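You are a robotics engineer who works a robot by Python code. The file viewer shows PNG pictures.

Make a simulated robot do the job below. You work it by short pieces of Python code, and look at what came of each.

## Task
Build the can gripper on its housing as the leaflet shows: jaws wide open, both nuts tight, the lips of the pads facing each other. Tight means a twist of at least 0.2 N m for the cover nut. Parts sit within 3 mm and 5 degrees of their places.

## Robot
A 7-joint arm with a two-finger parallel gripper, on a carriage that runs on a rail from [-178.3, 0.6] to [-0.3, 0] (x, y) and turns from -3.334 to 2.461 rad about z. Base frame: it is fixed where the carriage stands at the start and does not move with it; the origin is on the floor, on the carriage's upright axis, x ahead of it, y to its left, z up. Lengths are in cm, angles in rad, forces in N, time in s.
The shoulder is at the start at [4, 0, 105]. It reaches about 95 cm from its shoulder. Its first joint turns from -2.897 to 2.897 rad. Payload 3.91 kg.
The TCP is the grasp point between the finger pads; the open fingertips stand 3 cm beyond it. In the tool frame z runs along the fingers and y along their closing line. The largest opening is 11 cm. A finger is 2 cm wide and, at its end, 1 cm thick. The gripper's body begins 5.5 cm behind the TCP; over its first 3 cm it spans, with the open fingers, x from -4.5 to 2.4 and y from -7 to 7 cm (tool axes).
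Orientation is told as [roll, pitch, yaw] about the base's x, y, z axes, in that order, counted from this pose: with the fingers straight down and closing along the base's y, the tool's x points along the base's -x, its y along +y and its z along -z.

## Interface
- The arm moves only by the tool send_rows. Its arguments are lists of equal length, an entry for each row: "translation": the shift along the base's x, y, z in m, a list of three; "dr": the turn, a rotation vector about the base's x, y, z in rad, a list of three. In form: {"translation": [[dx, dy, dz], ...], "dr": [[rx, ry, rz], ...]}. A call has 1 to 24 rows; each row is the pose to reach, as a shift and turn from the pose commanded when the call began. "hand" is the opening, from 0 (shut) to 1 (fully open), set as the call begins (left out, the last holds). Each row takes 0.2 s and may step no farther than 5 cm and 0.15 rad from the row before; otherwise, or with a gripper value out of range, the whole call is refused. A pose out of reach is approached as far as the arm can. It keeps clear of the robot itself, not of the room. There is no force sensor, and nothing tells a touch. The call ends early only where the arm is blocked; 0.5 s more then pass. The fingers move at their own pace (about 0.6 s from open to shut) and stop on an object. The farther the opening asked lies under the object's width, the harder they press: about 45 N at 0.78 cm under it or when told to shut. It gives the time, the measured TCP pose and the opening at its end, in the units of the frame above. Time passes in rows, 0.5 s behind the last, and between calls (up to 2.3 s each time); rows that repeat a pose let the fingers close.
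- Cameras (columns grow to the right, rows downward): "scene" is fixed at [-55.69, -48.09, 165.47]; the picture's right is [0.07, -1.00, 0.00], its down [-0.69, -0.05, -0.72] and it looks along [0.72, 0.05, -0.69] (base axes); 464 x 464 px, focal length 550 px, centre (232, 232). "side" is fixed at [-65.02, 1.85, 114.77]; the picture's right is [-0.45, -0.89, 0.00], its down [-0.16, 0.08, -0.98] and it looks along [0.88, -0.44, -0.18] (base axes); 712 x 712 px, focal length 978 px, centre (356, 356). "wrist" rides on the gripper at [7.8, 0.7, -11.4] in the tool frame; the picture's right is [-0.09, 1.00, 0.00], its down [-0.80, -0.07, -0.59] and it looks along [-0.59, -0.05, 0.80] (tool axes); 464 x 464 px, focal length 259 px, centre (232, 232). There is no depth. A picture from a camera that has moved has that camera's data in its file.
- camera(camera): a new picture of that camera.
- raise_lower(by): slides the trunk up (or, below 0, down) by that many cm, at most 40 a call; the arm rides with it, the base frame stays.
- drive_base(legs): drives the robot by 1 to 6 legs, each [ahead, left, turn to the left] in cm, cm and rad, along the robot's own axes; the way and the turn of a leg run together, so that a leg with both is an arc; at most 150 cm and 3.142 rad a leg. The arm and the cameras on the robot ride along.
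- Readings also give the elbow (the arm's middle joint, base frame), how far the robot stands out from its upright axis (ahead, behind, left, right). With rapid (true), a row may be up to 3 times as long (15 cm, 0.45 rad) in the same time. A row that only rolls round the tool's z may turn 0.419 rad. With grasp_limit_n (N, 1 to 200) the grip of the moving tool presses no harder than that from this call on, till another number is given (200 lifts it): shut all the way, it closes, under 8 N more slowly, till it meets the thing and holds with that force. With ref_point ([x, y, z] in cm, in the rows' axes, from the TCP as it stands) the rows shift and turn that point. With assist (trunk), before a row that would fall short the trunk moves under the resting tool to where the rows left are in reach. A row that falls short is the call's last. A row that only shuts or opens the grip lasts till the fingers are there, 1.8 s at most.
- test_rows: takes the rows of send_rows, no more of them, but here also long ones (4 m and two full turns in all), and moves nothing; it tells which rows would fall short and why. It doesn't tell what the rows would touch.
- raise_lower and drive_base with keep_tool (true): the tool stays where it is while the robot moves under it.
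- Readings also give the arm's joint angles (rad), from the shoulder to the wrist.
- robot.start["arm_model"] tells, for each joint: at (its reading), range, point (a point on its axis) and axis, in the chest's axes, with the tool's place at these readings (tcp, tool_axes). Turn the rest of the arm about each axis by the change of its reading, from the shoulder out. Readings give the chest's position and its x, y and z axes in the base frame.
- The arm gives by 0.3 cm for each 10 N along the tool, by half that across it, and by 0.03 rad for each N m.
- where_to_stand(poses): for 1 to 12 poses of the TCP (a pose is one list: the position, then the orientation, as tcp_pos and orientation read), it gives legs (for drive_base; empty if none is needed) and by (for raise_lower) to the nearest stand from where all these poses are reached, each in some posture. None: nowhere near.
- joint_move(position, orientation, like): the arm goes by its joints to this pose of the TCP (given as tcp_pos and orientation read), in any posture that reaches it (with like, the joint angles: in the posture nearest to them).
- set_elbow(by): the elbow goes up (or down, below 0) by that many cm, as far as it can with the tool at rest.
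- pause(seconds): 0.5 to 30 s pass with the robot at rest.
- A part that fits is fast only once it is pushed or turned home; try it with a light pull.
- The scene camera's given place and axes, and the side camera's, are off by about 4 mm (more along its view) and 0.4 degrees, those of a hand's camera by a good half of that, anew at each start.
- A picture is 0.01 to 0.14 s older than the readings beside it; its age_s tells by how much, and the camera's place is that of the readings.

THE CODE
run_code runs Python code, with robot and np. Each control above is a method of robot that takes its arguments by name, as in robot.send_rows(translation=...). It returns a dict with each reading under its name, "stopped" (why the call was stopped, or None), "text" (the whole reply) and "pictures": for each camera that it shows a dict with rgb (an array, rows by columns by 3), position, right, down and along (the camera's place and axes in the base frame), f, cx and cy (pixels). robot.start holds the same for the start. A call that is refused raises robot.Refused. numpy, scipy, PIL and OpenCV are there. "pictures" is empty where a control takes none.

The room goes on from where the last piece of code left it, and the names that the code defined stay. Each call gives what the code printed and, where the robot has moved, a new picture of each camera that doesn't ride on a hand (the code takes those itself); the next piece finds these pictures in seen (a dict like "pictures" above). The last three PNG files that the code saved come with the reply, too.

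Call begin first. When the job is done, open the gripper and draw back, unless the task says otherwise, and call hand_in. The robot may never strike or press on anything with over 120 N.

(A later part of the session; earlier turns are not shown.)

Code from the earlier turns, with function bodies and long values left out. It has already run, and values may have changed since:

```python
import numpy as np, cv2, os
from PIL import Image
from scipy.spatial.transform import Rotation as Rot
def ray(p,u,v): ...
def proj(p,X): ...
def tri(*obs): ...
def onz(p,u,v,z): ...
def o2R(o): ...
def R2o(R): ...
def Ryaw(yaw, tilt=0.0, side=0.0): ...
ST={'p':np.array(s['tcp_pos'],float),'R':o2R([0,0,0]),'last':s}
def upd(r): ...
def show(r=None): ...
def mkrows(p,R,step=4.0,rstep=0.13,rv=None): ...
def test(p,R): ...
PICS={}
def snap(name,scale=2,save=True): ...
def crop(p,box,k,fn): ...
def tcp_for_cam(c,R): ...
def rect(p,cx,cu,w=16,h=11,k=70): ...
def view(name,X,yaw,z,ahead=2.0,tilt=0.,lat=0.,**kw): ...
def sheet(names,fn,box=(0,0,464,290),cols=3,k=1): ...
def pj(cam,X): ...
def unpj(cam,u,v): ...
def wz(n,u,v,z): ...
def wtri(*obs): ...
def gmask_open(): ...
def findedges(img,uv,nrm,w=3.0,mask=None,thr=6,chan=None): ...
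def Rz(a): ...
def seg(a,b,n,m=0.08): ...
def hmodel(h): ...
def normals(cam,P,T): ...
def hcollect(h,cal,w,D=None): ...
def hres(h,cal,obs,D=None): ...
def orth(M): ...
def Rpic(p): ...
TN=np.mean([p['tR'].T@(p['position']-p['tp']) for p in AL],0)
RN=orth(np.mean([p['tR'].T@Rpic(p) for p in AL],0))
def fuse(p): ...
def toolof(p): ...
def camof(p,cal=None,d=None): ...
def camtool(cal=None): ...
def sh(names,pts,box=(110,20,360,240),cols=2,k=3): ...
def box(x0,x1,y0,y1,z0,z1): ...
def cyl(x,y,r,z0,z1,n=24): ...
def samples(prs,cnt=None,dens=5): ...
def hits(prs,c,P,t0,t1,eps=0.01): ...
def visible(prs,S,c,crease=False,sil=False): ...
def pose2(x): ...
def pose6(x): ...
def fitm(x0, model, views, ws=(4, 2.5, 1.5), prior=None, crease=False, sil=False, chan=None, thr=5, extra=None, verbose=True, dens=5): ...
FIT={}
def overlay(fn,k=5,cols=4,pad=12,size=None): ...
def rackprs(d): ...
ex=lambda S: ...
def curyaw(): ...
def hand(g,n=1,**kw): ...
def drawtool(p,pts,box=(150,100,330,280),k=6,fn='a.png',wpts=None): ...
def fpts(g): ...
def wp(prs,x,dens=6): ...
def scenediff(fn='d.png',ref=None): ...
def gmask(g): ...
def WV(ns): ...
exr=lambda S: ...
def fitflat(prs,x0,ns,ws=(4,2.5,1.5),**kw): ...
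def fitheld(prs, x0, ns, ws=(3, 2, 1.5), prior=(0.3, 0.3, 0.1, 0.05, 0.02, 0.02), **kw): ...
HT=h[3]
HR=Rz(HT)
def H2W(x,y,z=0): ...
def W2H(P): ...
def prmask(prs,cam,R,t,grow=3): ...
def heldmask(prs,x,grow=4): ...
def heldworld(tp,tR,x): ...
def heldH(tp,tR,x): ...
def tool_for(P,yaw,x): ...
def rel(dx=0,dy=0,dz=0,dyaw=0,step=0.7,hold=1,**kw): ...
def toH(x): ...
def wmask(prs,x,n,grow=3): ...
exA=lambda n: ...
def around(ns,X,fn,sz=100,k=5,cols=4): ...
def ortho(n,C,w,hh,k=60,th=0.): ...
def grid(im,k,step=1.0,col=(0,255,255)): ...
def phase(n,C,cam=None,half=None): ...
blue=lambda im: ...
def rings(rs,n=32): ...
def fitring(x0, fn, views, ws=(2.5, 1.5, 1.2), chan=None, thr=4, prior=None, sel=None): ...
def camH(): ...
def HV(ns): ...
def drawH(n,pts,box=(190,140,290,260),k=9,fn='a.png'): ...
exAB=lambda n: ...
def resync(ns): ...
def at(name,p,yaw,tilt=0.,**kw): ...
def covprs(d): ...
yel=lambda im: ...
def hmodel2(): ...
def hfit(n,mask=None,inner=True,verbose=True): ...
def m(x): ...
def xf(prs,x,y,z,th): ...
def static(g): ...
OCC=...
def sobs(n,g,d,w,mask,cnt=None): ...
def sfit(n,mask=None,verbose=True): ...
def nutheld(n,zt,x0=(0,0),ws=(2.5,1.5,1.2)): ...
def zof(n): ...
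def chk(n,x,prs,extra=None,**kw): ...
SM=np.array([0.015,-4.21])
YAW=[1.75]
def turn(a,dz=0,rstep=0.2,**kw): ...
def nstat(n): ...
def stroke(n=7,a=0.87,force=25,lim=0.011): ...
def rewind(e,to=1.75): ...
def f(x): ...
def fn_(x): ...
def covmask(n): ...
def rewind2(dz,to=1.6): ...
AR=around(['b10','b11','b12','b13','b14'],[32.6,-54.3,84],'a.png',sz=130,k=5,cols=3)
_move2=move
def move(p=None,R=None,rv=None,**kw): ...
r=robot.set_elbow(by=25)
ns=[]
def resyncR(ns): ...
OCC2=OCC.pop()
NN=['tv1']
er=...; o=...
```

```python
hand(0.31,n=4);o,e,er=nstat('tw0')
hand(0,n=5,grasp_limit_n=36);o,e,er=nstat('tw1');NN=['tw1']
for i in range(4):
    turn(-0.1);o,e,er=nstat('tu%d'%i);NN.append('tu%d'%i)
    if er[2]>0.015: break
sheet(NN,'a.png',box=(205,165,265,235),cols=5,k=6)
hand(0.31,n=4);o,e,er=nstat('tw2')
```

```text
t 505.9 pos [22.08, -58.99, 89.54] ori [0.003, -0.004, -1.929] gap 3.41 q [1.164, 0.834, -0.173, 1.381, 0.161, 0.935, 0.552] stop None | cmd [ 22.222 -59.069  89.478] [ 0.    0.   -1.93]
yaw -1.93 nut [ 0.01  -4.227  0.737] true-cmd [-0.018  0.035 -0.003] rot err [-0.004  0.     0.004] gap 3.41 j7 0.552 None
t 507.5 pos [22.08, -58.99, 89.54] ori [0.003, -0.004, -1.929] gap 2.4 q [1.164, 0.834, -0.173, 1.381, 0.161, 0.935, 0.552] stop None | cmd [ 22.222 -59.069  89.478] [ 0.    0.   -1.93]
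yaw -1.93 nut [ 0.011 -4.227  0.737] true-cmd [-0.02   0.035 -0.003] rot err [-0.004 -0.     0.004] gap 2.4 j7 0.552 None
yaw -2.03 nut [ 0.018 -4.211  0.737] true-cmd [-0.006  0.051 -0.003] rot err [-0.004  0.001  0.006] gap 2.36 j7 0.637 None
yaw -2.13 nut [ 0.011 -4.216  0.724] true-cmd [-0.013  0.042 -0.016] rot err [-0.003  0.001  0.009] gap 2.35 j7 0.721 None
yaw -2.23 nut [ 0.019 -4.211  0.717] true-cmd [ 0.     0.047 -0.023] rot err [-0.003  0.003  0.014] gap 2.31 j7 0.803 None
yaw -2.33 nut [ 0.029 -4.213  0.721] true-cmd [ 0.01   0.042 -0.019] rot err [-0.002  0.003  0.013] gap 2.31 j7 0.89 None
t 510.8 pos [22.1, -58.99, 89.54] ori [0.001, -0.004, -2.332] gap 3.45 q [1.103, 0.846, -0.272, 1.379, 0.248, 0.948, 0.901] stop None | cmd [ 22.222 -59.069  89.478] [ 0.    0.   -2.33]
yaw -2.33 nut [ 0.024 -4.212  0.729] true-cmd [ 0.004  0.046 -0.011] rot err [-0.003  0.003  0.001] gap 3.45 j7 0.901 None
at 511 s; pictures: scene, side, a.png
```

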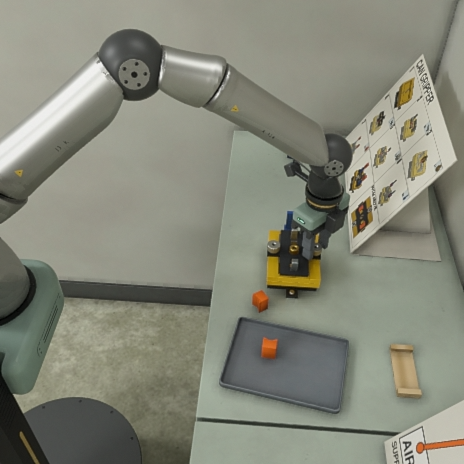

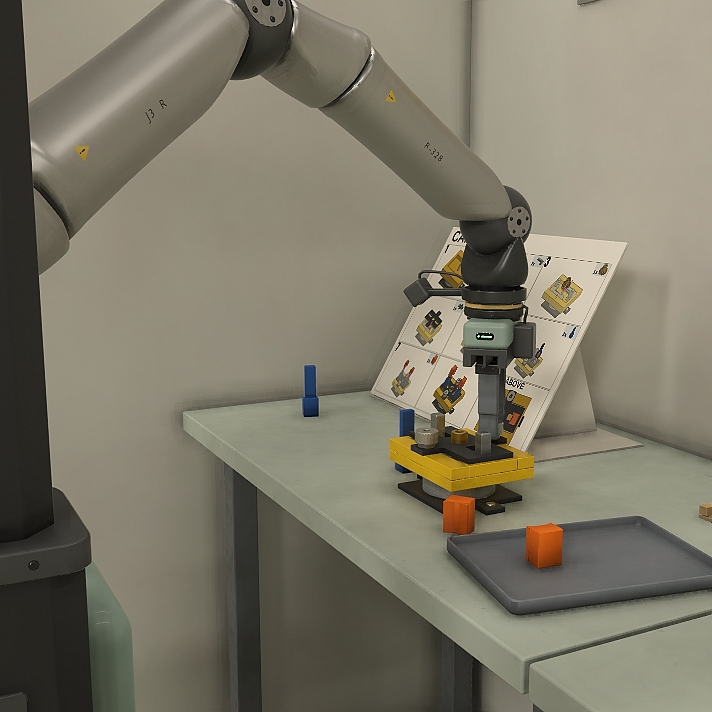

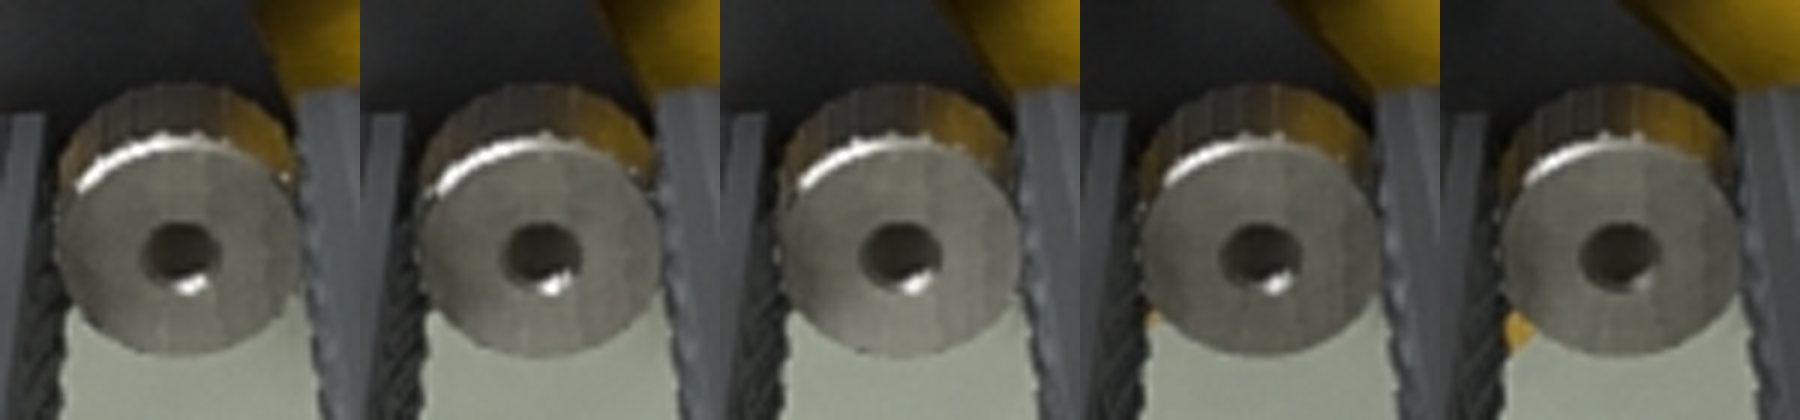

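```python
OCC.append(OCC2)
rel(dz=6,step=1.5)
move([28,-54,96],Ryaw(-np.pi/2),hand=1.0,hold=3)
view('b15',[32.6,-52],-np.pi/2,95,0.0,tilt=0.5,rstep=0.1)
for n in('L3','L8'): PICS[n]['cp']=PICS[n]['tp']
Image.fromarray(np.hstack([rect(PICS['L3'],13,-1.2,w=9,h=9,k=100),rect(PICS['L8'],-13.5,-10.3,w=9,h=9,k=100)])).save('b.png')
for k,pts in {'top':[(328,402),(961,423),(1623,419),(332,1077)],'sockcorner':[(257,228),(1023,340)],'sock2':[(388,219),(893,240),(1619,214)],'bot':[(381,176),(897,183),(1620,155)]}.items(): print(k,*wtri(*[AR(*q) for q in pts]))
def blueprs(d):
    sx,sy,hs,bx,by,hb=d
    return [box(-sx,sx,-sy,sy,0,hs),box(-bx,bx,-by,by,hs,hb)]
ns=['b10','b11','b12','b13','b15']
bl=lambda im:im[...,2]-im[...,0]
def m(x): return blueprs(x[3:]),[pose2([x[0],x[1],80.0,x[2]])]*len(ns)
x=fitm([32.7,-54.3,0,1.1,1.1,2.7,0.4,0.8,7.3],m,WV(ns),ws=(5,3,2,1.5),thr=5,chan=bl,sil=True);print(x,FIT['sd']);overlay('a.png',k=4,cols=5)
BL1=np.array([x[0],x[1],80.0,x[2]]);bd=x[3:].copy()
```

```text
t 512.2 pos [22.17, -59.05, 95.63] ori [0.002, -0.004, -2.332] gap 3.45 q [1.093, 0.768, -0.295, 1.344, 0.23, 1.061, 0.911] stop None | cmd [ 22.222 -59.069  95.478] [ 0.    0.   -2.33]
t 514.1 pos [28.02, -54.12, 96.01] ori [-0.001, -0.007, -1.57] gap 11.0 q [1.091, 0.674, -0.093, 1.473, 0.066, 0.993, 0.37] stop None | cmd [ 28. -54.  96.] [ 0.     0.    -1.571]
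t 515.8 pos [32.58, -52.0, 95.0] ori [-0.002, -0.501, -1.569] gap 11.0 q [0.674, 0.578, -0.389, 1.817, -0.197, 0.368, 0.777] stop None | cmd [ 32.6 -52.   95. ] [ 0.    -0.5   -1.571]
top [ 32.642 -54.087  87.481] [array([-0.2, -0.6]), array([ 0.7, -0.1]), array([-0.4,  0.3]), array([-0.7,  0.3])]
sockcorner [ 31.025 -54.509  80.236] [array([-3.9,  7.9]), array([-6.7, -4.4])]
sock2 [ 33.762 -53.041  83.095] [array([0.2, 0.1]), array([0.3, 0.5]), array([-0.1, -0.5])]
bot [ 33.808 -53.052  80.342] [array([ 0.6, -0.4]), array([0.6, 0.4]), array([-0.3, -0.1])]
rms [(0.45, 86), (1.01, 100), (0.79, 107), (0.43, 94), (0.36, 109)]
[ 32.612 -54.101  -0.016   1.058   1.012   2.831   0.372   0.843   7.316] [0.005 0.007 0.006 0.006 0.009 0.05  0.006 0.012 0.027]
at 516 s; pictures: scene, side, b.png
```

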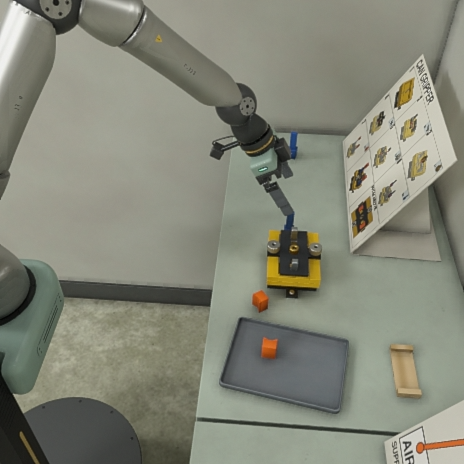

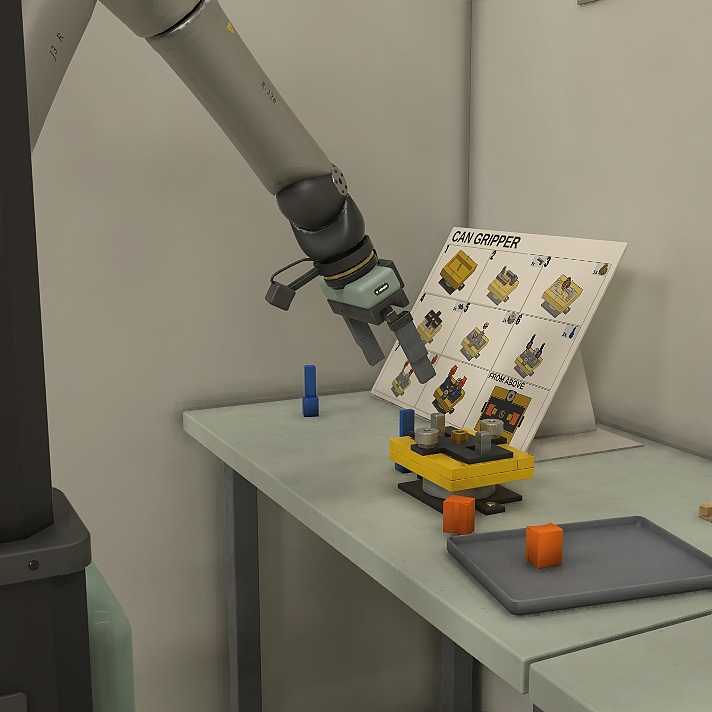

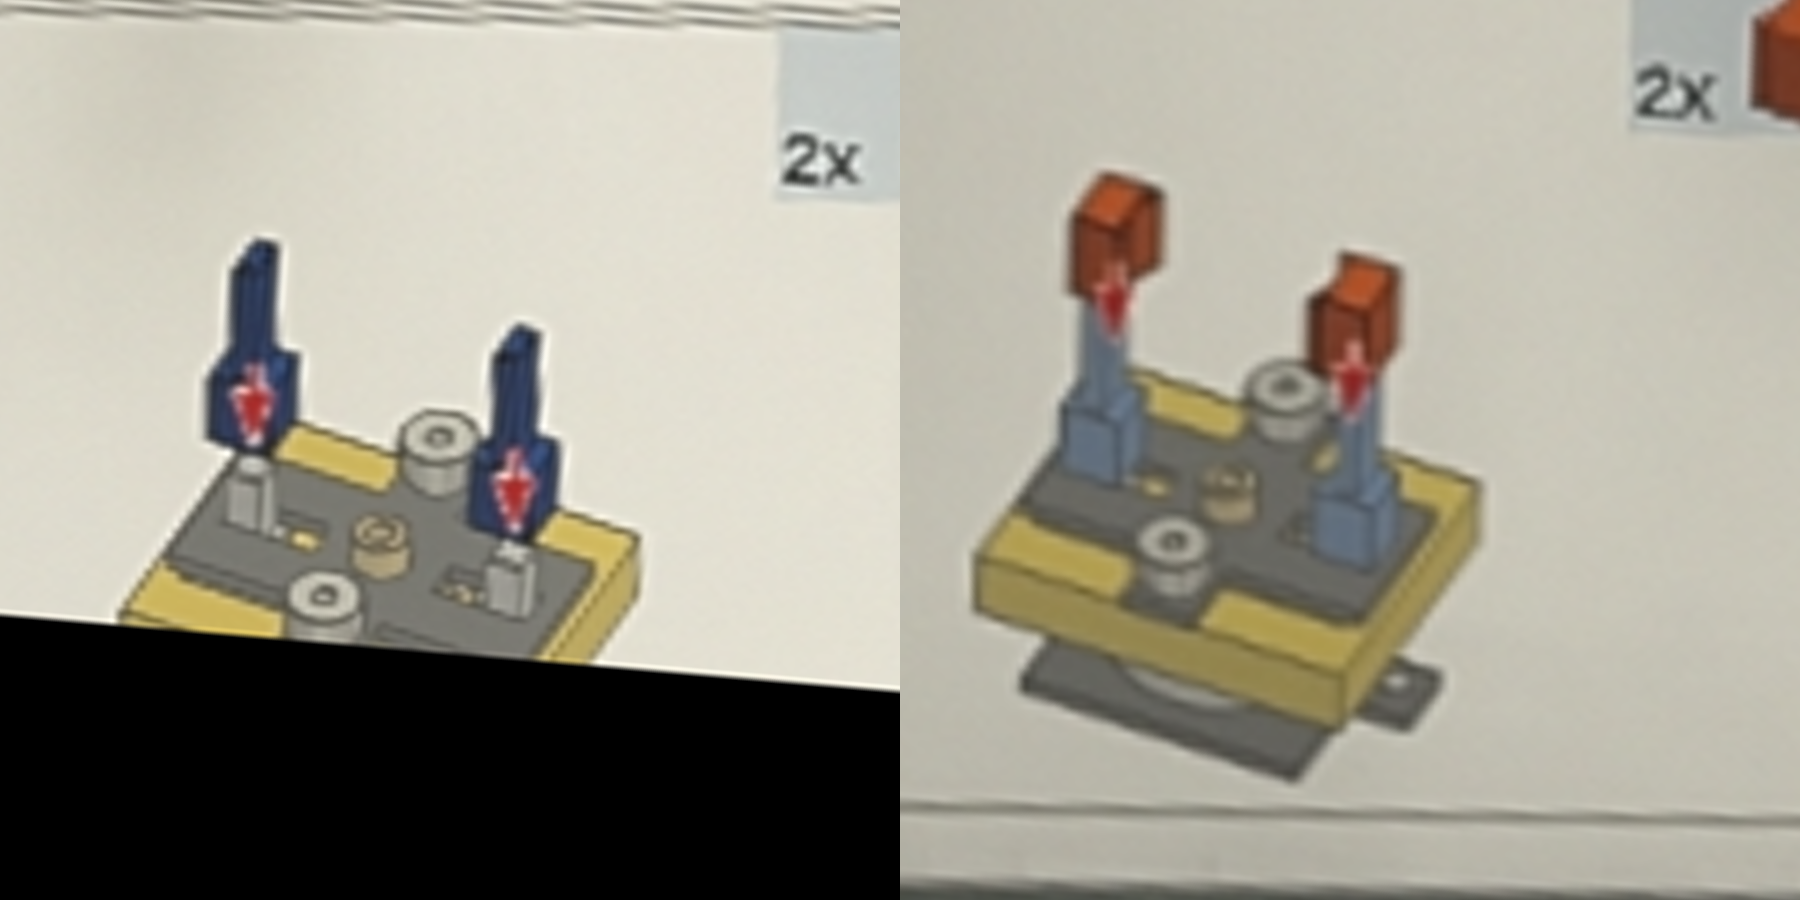

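```python
overlay('b.png',k=3,cols=5)
move([BL1[0],BL1[1],95],Ryaw(BL1[3]-np.pi/2),hand=0.22,hold=3,rstep=0.1)
move([BL1[0],BL1[1],91.5],step=1.5,hold=3)
snap('gbl0',save=False)
x=fitflat(blueprs(bd),BL1,['gbl0'],thr=5,chan=bl,sil=True);print(x,BL1);overlay('a.png',k=6,pad=25)
```

```text
t 518.0 pos [32.6, -54.04, 95.04] ori [0.001, -0.003, -1.584] gap 2.39 q [1.025, 0.74, -0.094, 1.379, 0.073, 1.023, 0.452] stop None | cmd [ 32.612 -54.101  95.   ] [ 0.     0.    -1.586]
t 519.3 pos [32.53, -53.95, 91.5] ori [0.001, -0.002, -1.584] gap 2.39 q [1.026, 0.785, -0.093, 1.403, 0.08, 0.955, 0.445] stop None | cmd [ 32.612 -54.101  91.5  ] [ 0.     0.    -1.586]
rms [(0.22, 99)]
[ 32.629 -54.076  80.     -0.027] [ 32.612 -54.101  80.     -0.016]
at 519 s; pictures: scene, side, b.png, a.png
```

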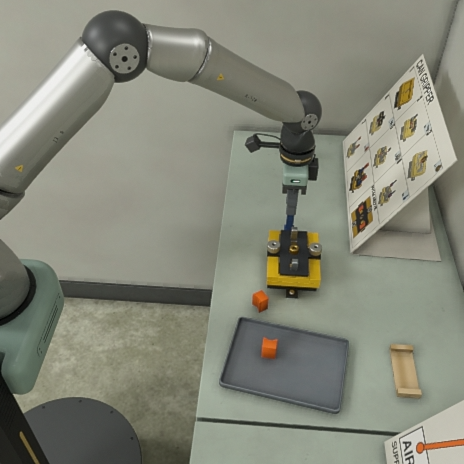

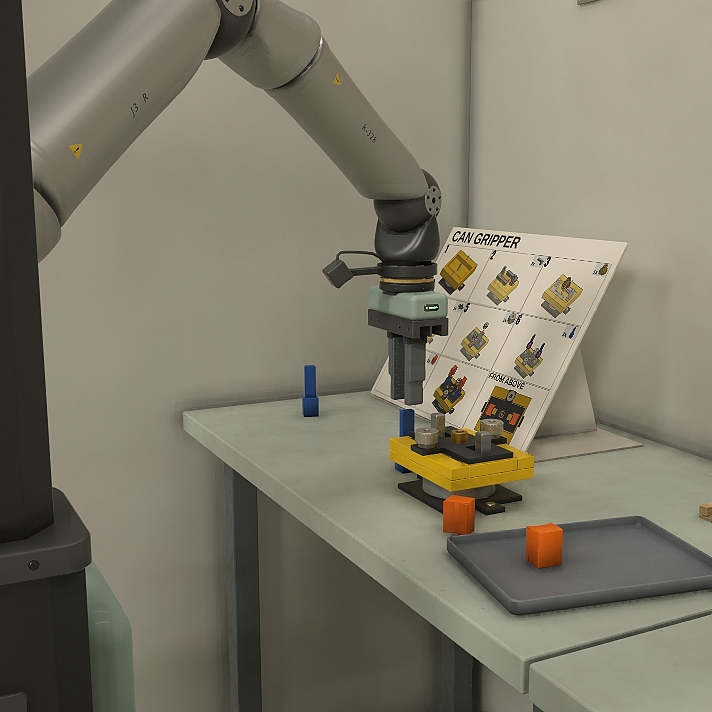

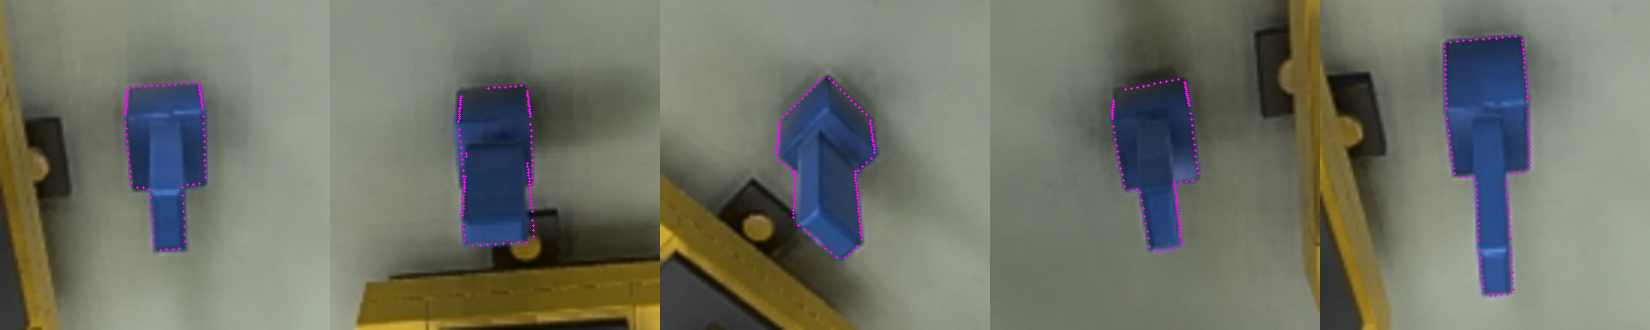

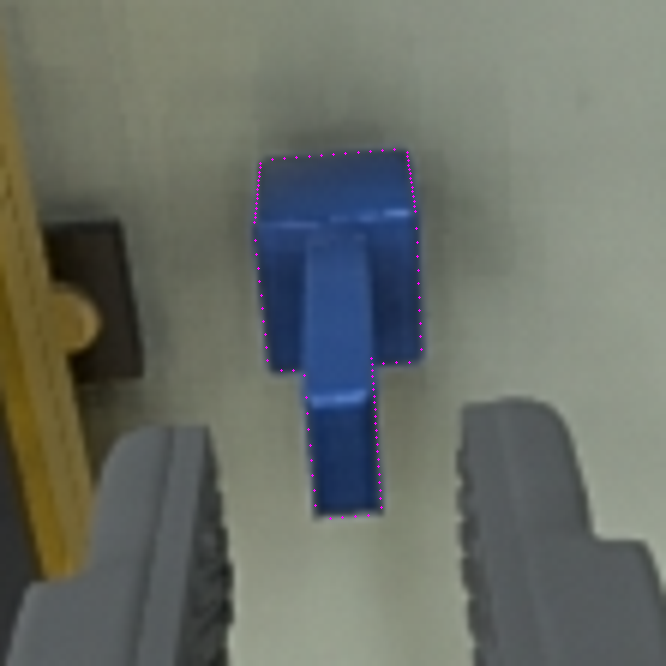

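```python
ns=['b10','b11','b12','b13','b15','gbl0']
def m(x): return blueprs(x[3:9]),[pose2([x[0]+x[9+3*j],x[1]+x[10+3*j],80.0+x[11+3*j],x[2]]) for j in range(len(ns))]
x=fitm([*BL1[[0,1,3]],*bd]+[0]*18,m,WV(ns),ws=(2.5,1.5,1.5),thr=5,sil=True,prior=[1]*9+[0.04]*18);print(x[:9],FIT['sd'][:9],x[9:].reshape(-1,3))
BL1=np.array([x[0],x[1],80.0,x[2]]);bd=x[3:9].copy()
def fitb(n,z,x0=(0,0,np.pi/2),free=False):
    return fitheld(blueprs(bd),[x0[0],x0[1],z,x0[2],0,0],[n],thr=5,sil=True,ws=(3,2,1.5),prior=(0.3,0.3,0.03,0.05,0.02 if free else 0.002,0.02 if free else 0.002))
move([BL1[0],BL1[1],86.15],Ryaw(BL1[3]-np.pi/2),step=1.2,hold=1)
snap('gbl1',save=False);x=fitb('gbl1',80-zof('gbl1'));print(x)
v=Rz(curyaw())@[x[0],x[1],0];assert np.linalg.norm(v)<0.3;rel(dx=v[0],dy=v[1])
hand(0,n=6,grasp_limit_n=40)
snap('gbl2',save=False);zb=80-(zof('gbl1')+zof('gbl2'))/2;print(zb,fitb('gbl2',zb))
rel(dz=4,step=1.5)
rel(dz=6,step=2.5)
snap('gbl3',save=False);HBl=fitb('gbl3',zb);print(HBl,fitb('gbl3',zb,free=True))
sheet(['gbl1','gbl2','gbl3'],'a.png',box=(200,130,280,280),cols=3,k=7)
```

```text
rms [(0.17, 84), (0.42, 93), (0.36, 104), (0.3, 94), (0.15, 107), (0.25, 86)]
[ 32.628 -54.12   -0.028   1.077   1.058   2.733   0.387   0.78    7.379] [0.02  0.026 0.005 0.005 0.009 0.042 0.005 0.01  0.031] [[ 0.005 -0.041  0.024]
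 [ 0.007  0.095  0.017]
 [ 0.023 -0.043  0.006]
 [-0.011  0.002 -0.013]
 [-0.042  0.007 -0.015]
 [ 0.004  0.012 -0.018]]
t 520.7 pos [32.64, -54.16, 85.97] ori [0.0, -0.003, -1.599] gap 2.39 q [1.023, 0.869, -0.096, 1.414, 0.094, 0.862, 0.454] stop None | cmd [ 32.628 -54.12   86.15 ] [ 0.     0.    -1.599]
rms [(0.22, 96)]
[ 0.045 -0.087 -6.11   1.57   0.002 -0.   ]
t 521.2 pos [32.56, -54.06, 85.98] ori [0.0, -0.003, -1.599] gap 2.39 q [1.025, 0.867, -0.096, 1.415, 0.094, 0.86, 0.454] stop None | cmd [ 32.54  -54.162  86.15 ] [ 0.     0.    -1.599]
t 523.0 pos [32.41, -54.04, 86.05] ori [0.0, -0.003, -1.599] gap 0.72 q [1.025, 0.867, -0.096, 1.417, 0.094, 0.86, 0.452] stop None | cmd [ 32.54  -54.162  86.15 ] [ 0.     0.    -1.599]
rms [(0.32, 41)]
-6.106313577300355 [ 0.015 -0.003 -6.139  1.575 -0.    -0.001]
t 524.1 pos [32.59, -54.13, 90.08] ori [0.0, -0.003, -1.599] gap 0.72 q [1.019, 0.808, -0.105, 1.405, 0.093, 0.932, 0.456] stop None | cmd [ 32.54  -54.162  90.15 ] [ 0.     0.    -1.599]
t 525.0 pos [32.56, -54.09, 96.22] ori [0.0, -0.003, -1.599] gap 0.72 q [1.012, 0.728, -0.117, 1.368, 0.089, 1.047, 0.457] stop None | cmd [ 32.54  -54.162  96.15 ] [ 0.     0.    -1.599]
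rms [(0.3, 41)]
rms [(0.13, 42)]
[ 0.014 -0.001 -6.125  1.574 -0.    -0.001] [ 0.021 -0.004 -6.113  1.574 -0.003 -0.014]
at 525 s; pictures: scene, side, a.png
```

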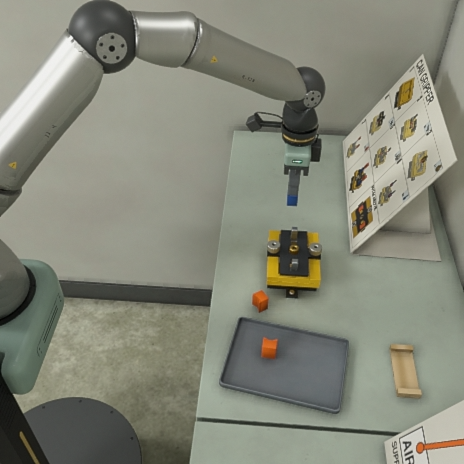

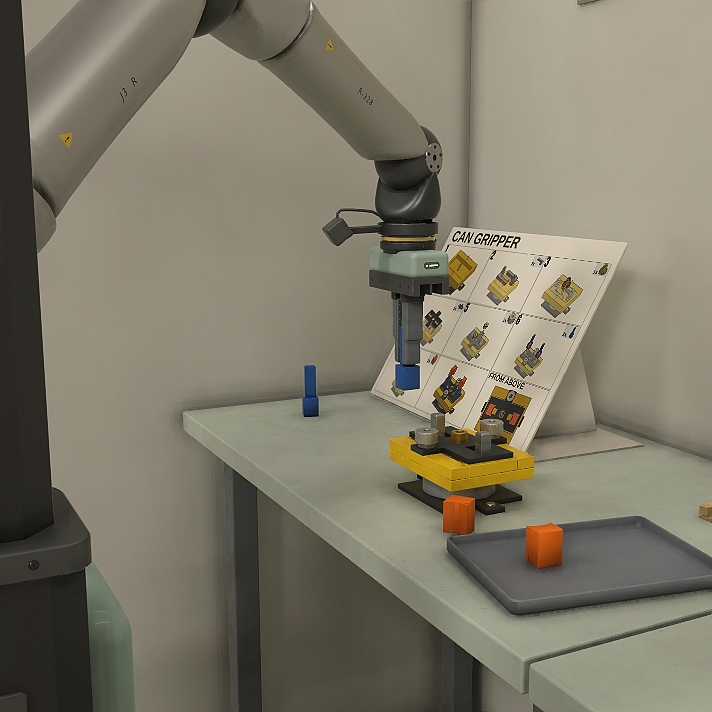

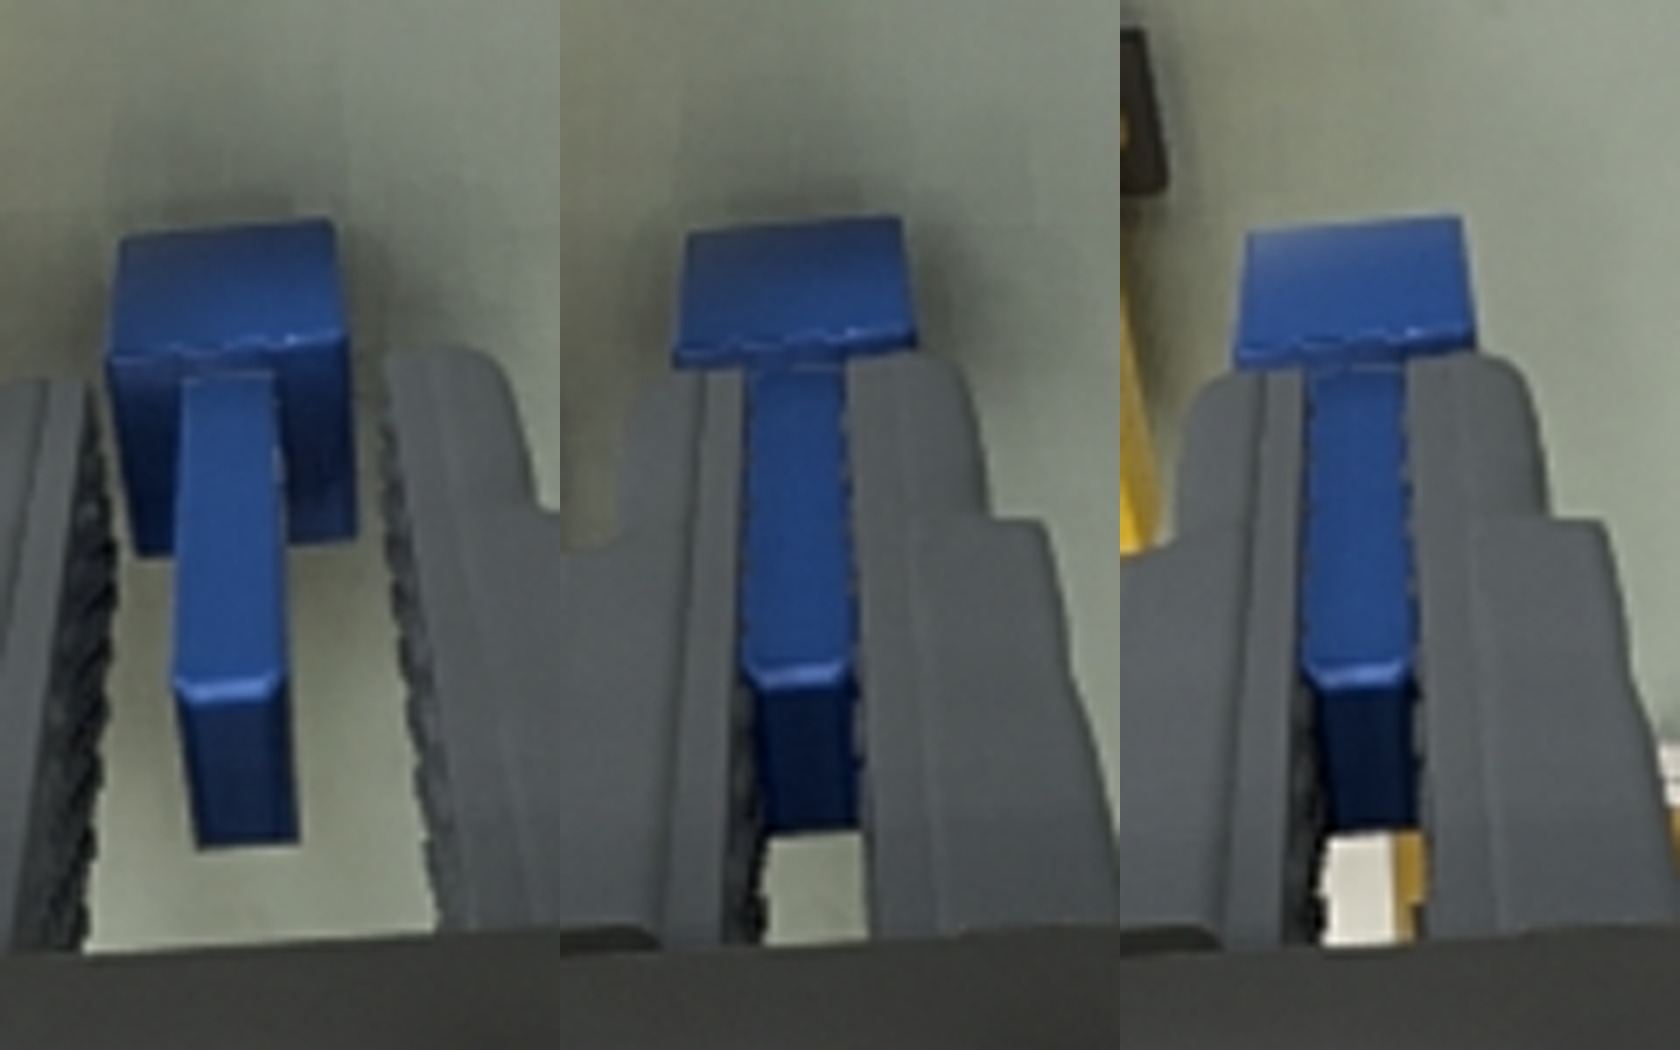

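```python
ns=['rt0','rt1','rt2','rt3','rs3','sd2','sd3','sc0','sc2']
POST={}
for nm,sx in(('A',4.6),('B',-4.57)):
    def m(x): return [box(-x[4],x[4],-x[5],x[5],0.8-x[2],0)],[(HR@Rz(x[3]),H2W(x[0],x[1],x[2]))]*len(ns)
    x=fitm([sx,0,2.72,0,0.6,0.6],m,WV(ns),ws=(2.5,1.5,1.5),thr=6,extra=lambda S:S[4]!=1,dens=8);print(nm,x,FIT['sd']);POST[nm]=x
    overlay(nm+'.png',k=4,cols=9,size=52)
bmask=blueprs(bd)
PA=POST['A']
tp,tR=tool_for(H2W(PA[0],PA[1],3.3),HT,HBl*[1,1,1,1,0,0]);print(tp,R2o(tR))
move([tp[0],tp[1],96],tR,hold=1)
move(tp,tR,step=0.8,hold=1)
o=chk('pbl0',HBl,bmask)
crop(PICS['pbl0'],(110,60,370,270),4,'a.png')
```

```text
rms [(0.42, 50), (0.27, 50), (0.55, 49), (0.12, 50), (0.42, 60), (0.44, 48), (0.46, 47), (0.35, 60), (0.77, 47)]
A [ 4.617 -0.016  2.791 -0.002  0.596  0.613] [0.004 0.004 0.014 0.008 0.005 0.004]
rms [(0.27, 50), (0.2, 50), (0.53, 48), (0.24, 50), (0.72, 60), (0.39, 47), (0.61, 49), (0.4, 51), (0.62, 46)]
B [-4.504 -0.027  2.801 -0.013  0.608  0.6  ] [0.003 0.004 0.016 0.008 0.004 0.004]
[ 26.831 -54.846  94.718] [ 0.     0.    -1.579]
t 525.9 pos [26.77, -54.66, 96.08] ori [0.001, -0.005, -1.579] gap 0.72 q [1.117, 0.682, -0.091, 1.457, 0.068, 1.002, 0.354] stop None | cmd [ 26.831 -54.846  96.   ] [ 0.     0.    -1.579]
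t 526.6 pos [26.81, -54.79, 94.73] ori [-0.001, -0.003, -1.581] gap 0.72 q [1.117, 0.7, -0.091, 1.466, 0.07, 0.977, 0.354] stop None | cmd [ 26.831 -54.846  94.718] [ 0.     0.    -1.579]
sfit n 175 rms 0.38 tool in H [4.594 0.032 9.517] ori [-0.001 -0.002 -1.575] true-cmd [-0.025  0.034  0.092]
  held in H [ 4.584  0.007  3.392 -0.003  0.001 -0.001]
at 527 s; pictures: scene, side, A.png, B.png, a.png
```

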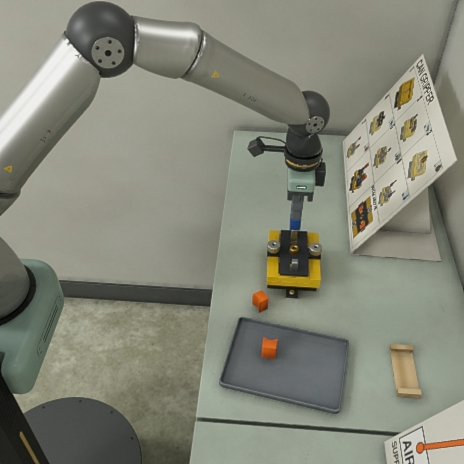

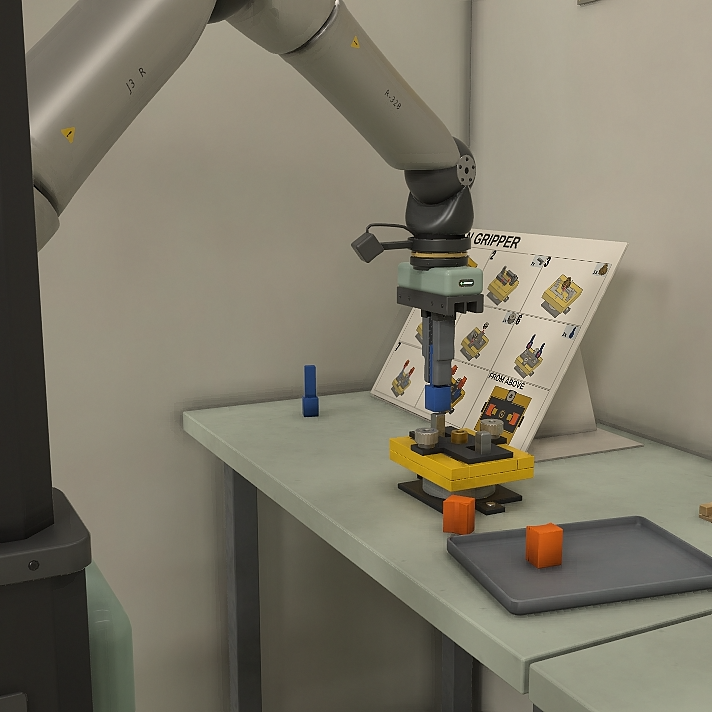

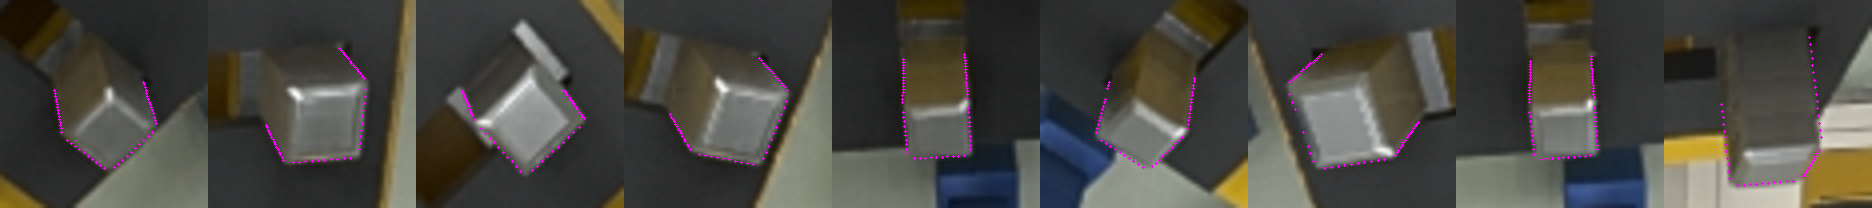

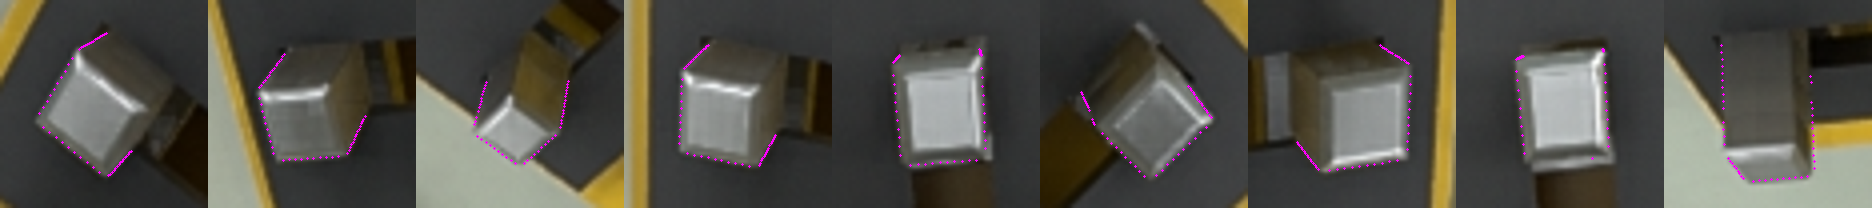

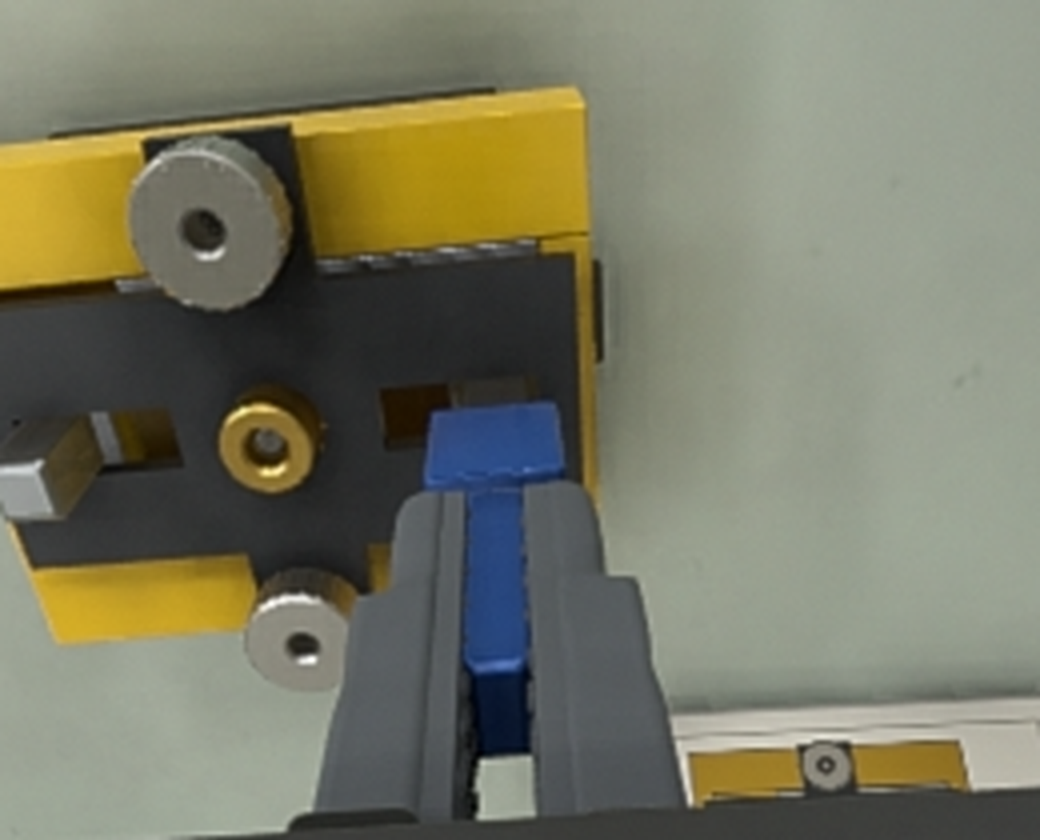

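```python
def descend(n,x,prs,tgt,zs,lim=0.15,corr=2):
    global o
    zc=o[2];log=[]
    for i,z in enumerate(zs):
        k=0.8 if i<corr else 0
        rel(dx=(tgt[0]-o[0])*k,dy=(tgt[1]-o[1])*k,dz=z-zc,step=0.2,verbose=False);zc=z
        snap(n,save=False);T_=sfit(n,heldmask(prs,x),verbose=False);o=heldH(*T_,x)
        print('zc %.2f'%zc,o,'true-cmd',T_[0]-ST['p'],ST['last']['stopped'])
        if o[2]-zc>lim: print('resists');break
    return zc
zc=descend('pbl1',HBl,bmask,PA,[3.05,2.9,2.65,2.4,2.1,1.8,1.5,1.25,1.05,0.9,0.75])
print(fitb('pbl1',zb))
crop(PICS['pbl1'],(150,110,330,270),5,'a.png')
```

```text
zc 3.05 [ 4.658 -0.001  3.008 -0.005  0.001 -0.   ] true-cmd [0.019 0.057 0.05 ] None
zc 2.90 [ 4.66  -0.103  2.868 -0.004  0.001 -0.   ] true-cmd [ 0.053 -0.036  0.06 ] None
zc 2.65 [ 4.637 -0.012  2.661 -0.005  0.001 -0.001] true-cmd [0.031 0.058 0.103] None
zc 2.40 [ 4.639 -0.04   2.365 -0.003  0.002 -0.   ] true-cmd [0.038 0.023 0.057] None
zc 2.10 [ 4.641 -0.036  2.073 -0.004  0.002 -0.   ] true-cmd [0.04  0.029 0.064] None
zc 1.80 [ 4.642 -0.052  1.777 -0.004  0.001 -0.   ] true-cmd [0.036 0.017 0.068] None
zc 1.50 [ 4.645 -0.059  1.498 -0.004  0.002  0.   ] true-cmd [0.042 0.01  0.09 ] None
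zc 1.25 [ 4.647 -0.064  1.168 -0.004  0.001 -0.   ] true-cmd [0.044 0.001 0.01 ] None
zc 1.05 [ 4.646 -0.06   1.001 -0.005  0.001  0.   ] true-cmd [0.042 0.011 0.043] None
zc 0.90 [ 4.622 -0.021  0.938 -0.003  0.002  0.001] true-cmd [0.019 0.039 0.13 ] None
zc 0.75 [ 4.626 -0.028  0.926 -0.     0.002  0.   ] true-cmd [0.028 0.015 0.268] None
resists
rms [(0.38, 41)]
[-0.023 -0.016 -6.107  1.559 -0.    -0.001]
at 534 s; pictures: scene, side, a.png
```

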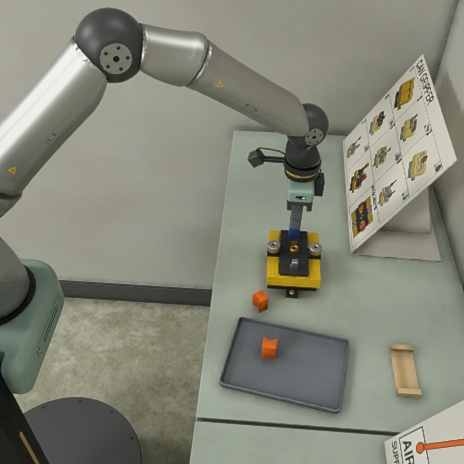

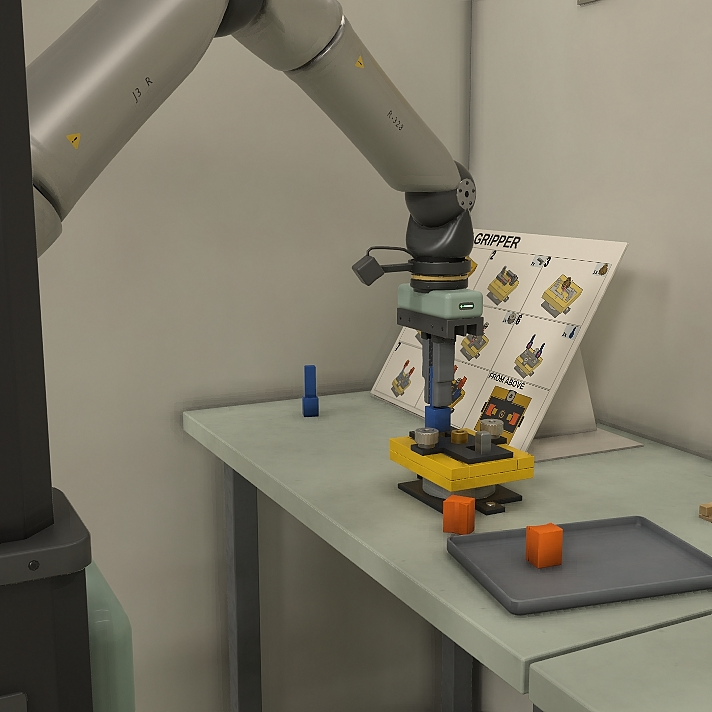

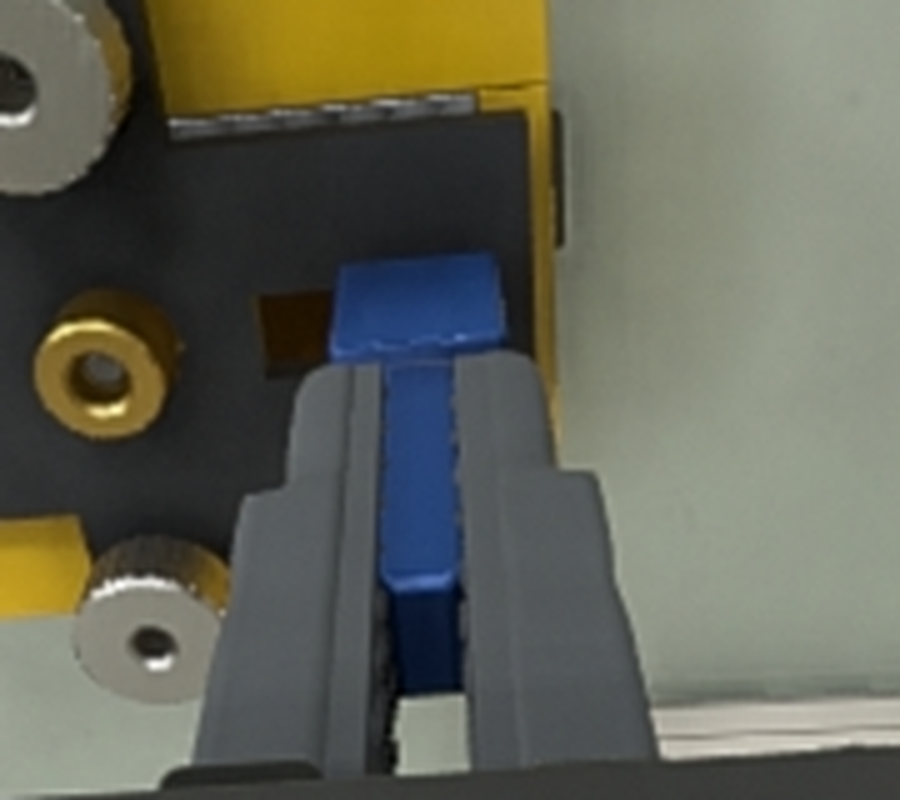

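```python
def press(n,x,prs,zs,fit=None):
    global o,zc
    for z in zs:
        rel(dz=z-zc,step=0.12,verbose=False);zc=z
        snap(n,save=False);T_=sfit(n,heldmask(prs,x),verbose=False);o=heldH(*T_,x)
        print('zc %.2f'%zc,o,'true-cmd',T_[0]-ST['p'],ST['last']['stopped'],'' if fit is None else fit(n)[:4])
        if ST['last']['stopped']: break
fq=lambda n:fitheld(blueprs(bd),HBl,[n],thr=5,sil=True,ws=(3,2,1.5),prior=(0.03,0.3,0.3,0.05,0.002,0.002),verbose=False)
press('pbl2',HBl,bmask,[0.6,0.45,0.3,0.15],fq)
```

```text
zc 0.60 [ 4.627 -0.033  0.919  0.002  0.002  0.001] true-cmd [0.028 0.    0.411] None [ 0.004 -0.02  -6.164  1.559]
!! off by [-0.036 -0.043  0.534] []
zc 0.45 [ 4.627 -0.032  0.932  0.003  0.     0.001] true-cmd [ 0.016 -0.005  0.573] None [ 0.003 -0.019 -6.163  1.56 ]
!! off by [-0.036 -0.053  0.674] []
zc 0.30 [ 4.627 -0.036  0.926  0.003  0.     0.001] true-cmd [ 0.016 -0.011  0.718] None [ 0.003 -0.019 -6.164  1.56 ]
!! off by [-0.036 -0.053  0.824] []
zc 0.15 [ 4.628 -0.038  0.924  0.003  0.     0.001] true-cmd [ 0.016 -0.016  0.866] None [ 0.001 -0.019 -6.16   1.56 ]
at 537 s; pictures: scene, side
```

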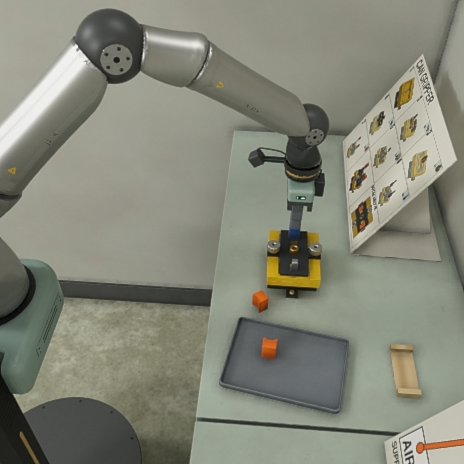

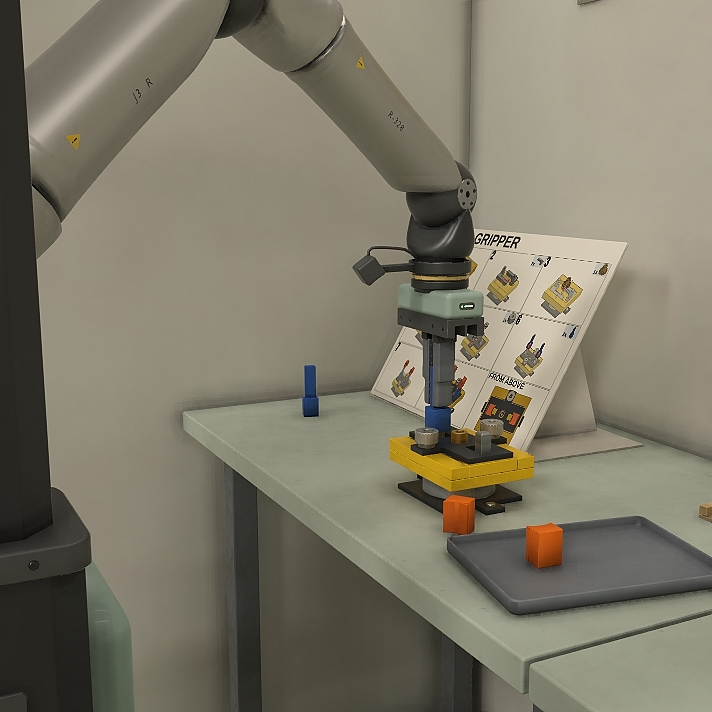

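```python
press('pbl3',HBl,bmask,[0.9,1.05,1.15,1.25],fq)
sheet(['pbl2','pbl3'],'a.png',box=(150,110,330,270),cols=2,k=5)
```

```text
zc 0.90 [ 4.627 -0.027  0.94  -0.001  0.     0.001] true-cmd [0.015 0.024 0.132] None [ 0.001 -0.02  -6.162  1.56 ]
zc 1.05 [ 4.624 -0.015  0.958 -0.003  0.     0.001] true-cmd [ 0.013  0.044 -0.   ] None [ 0.    -0.018 -6.159  1.561]
zc 1.15 [ 4.634 -0.023  0.968 -0.004  0.     0.001] true-cmd [ 0.023  0.044 -0.091] None [ 0.001 -0.019 -6.16   1.559]
zc 1.25 [ 4.635 -0.026  0.968 -0.003  0.001  0.001] true-cmd [ 0.028  0.036 -0.191] None [ 0.002 -0.016 -6.162  1.561]
at 540 s; pictures: scene, side, a.png
```

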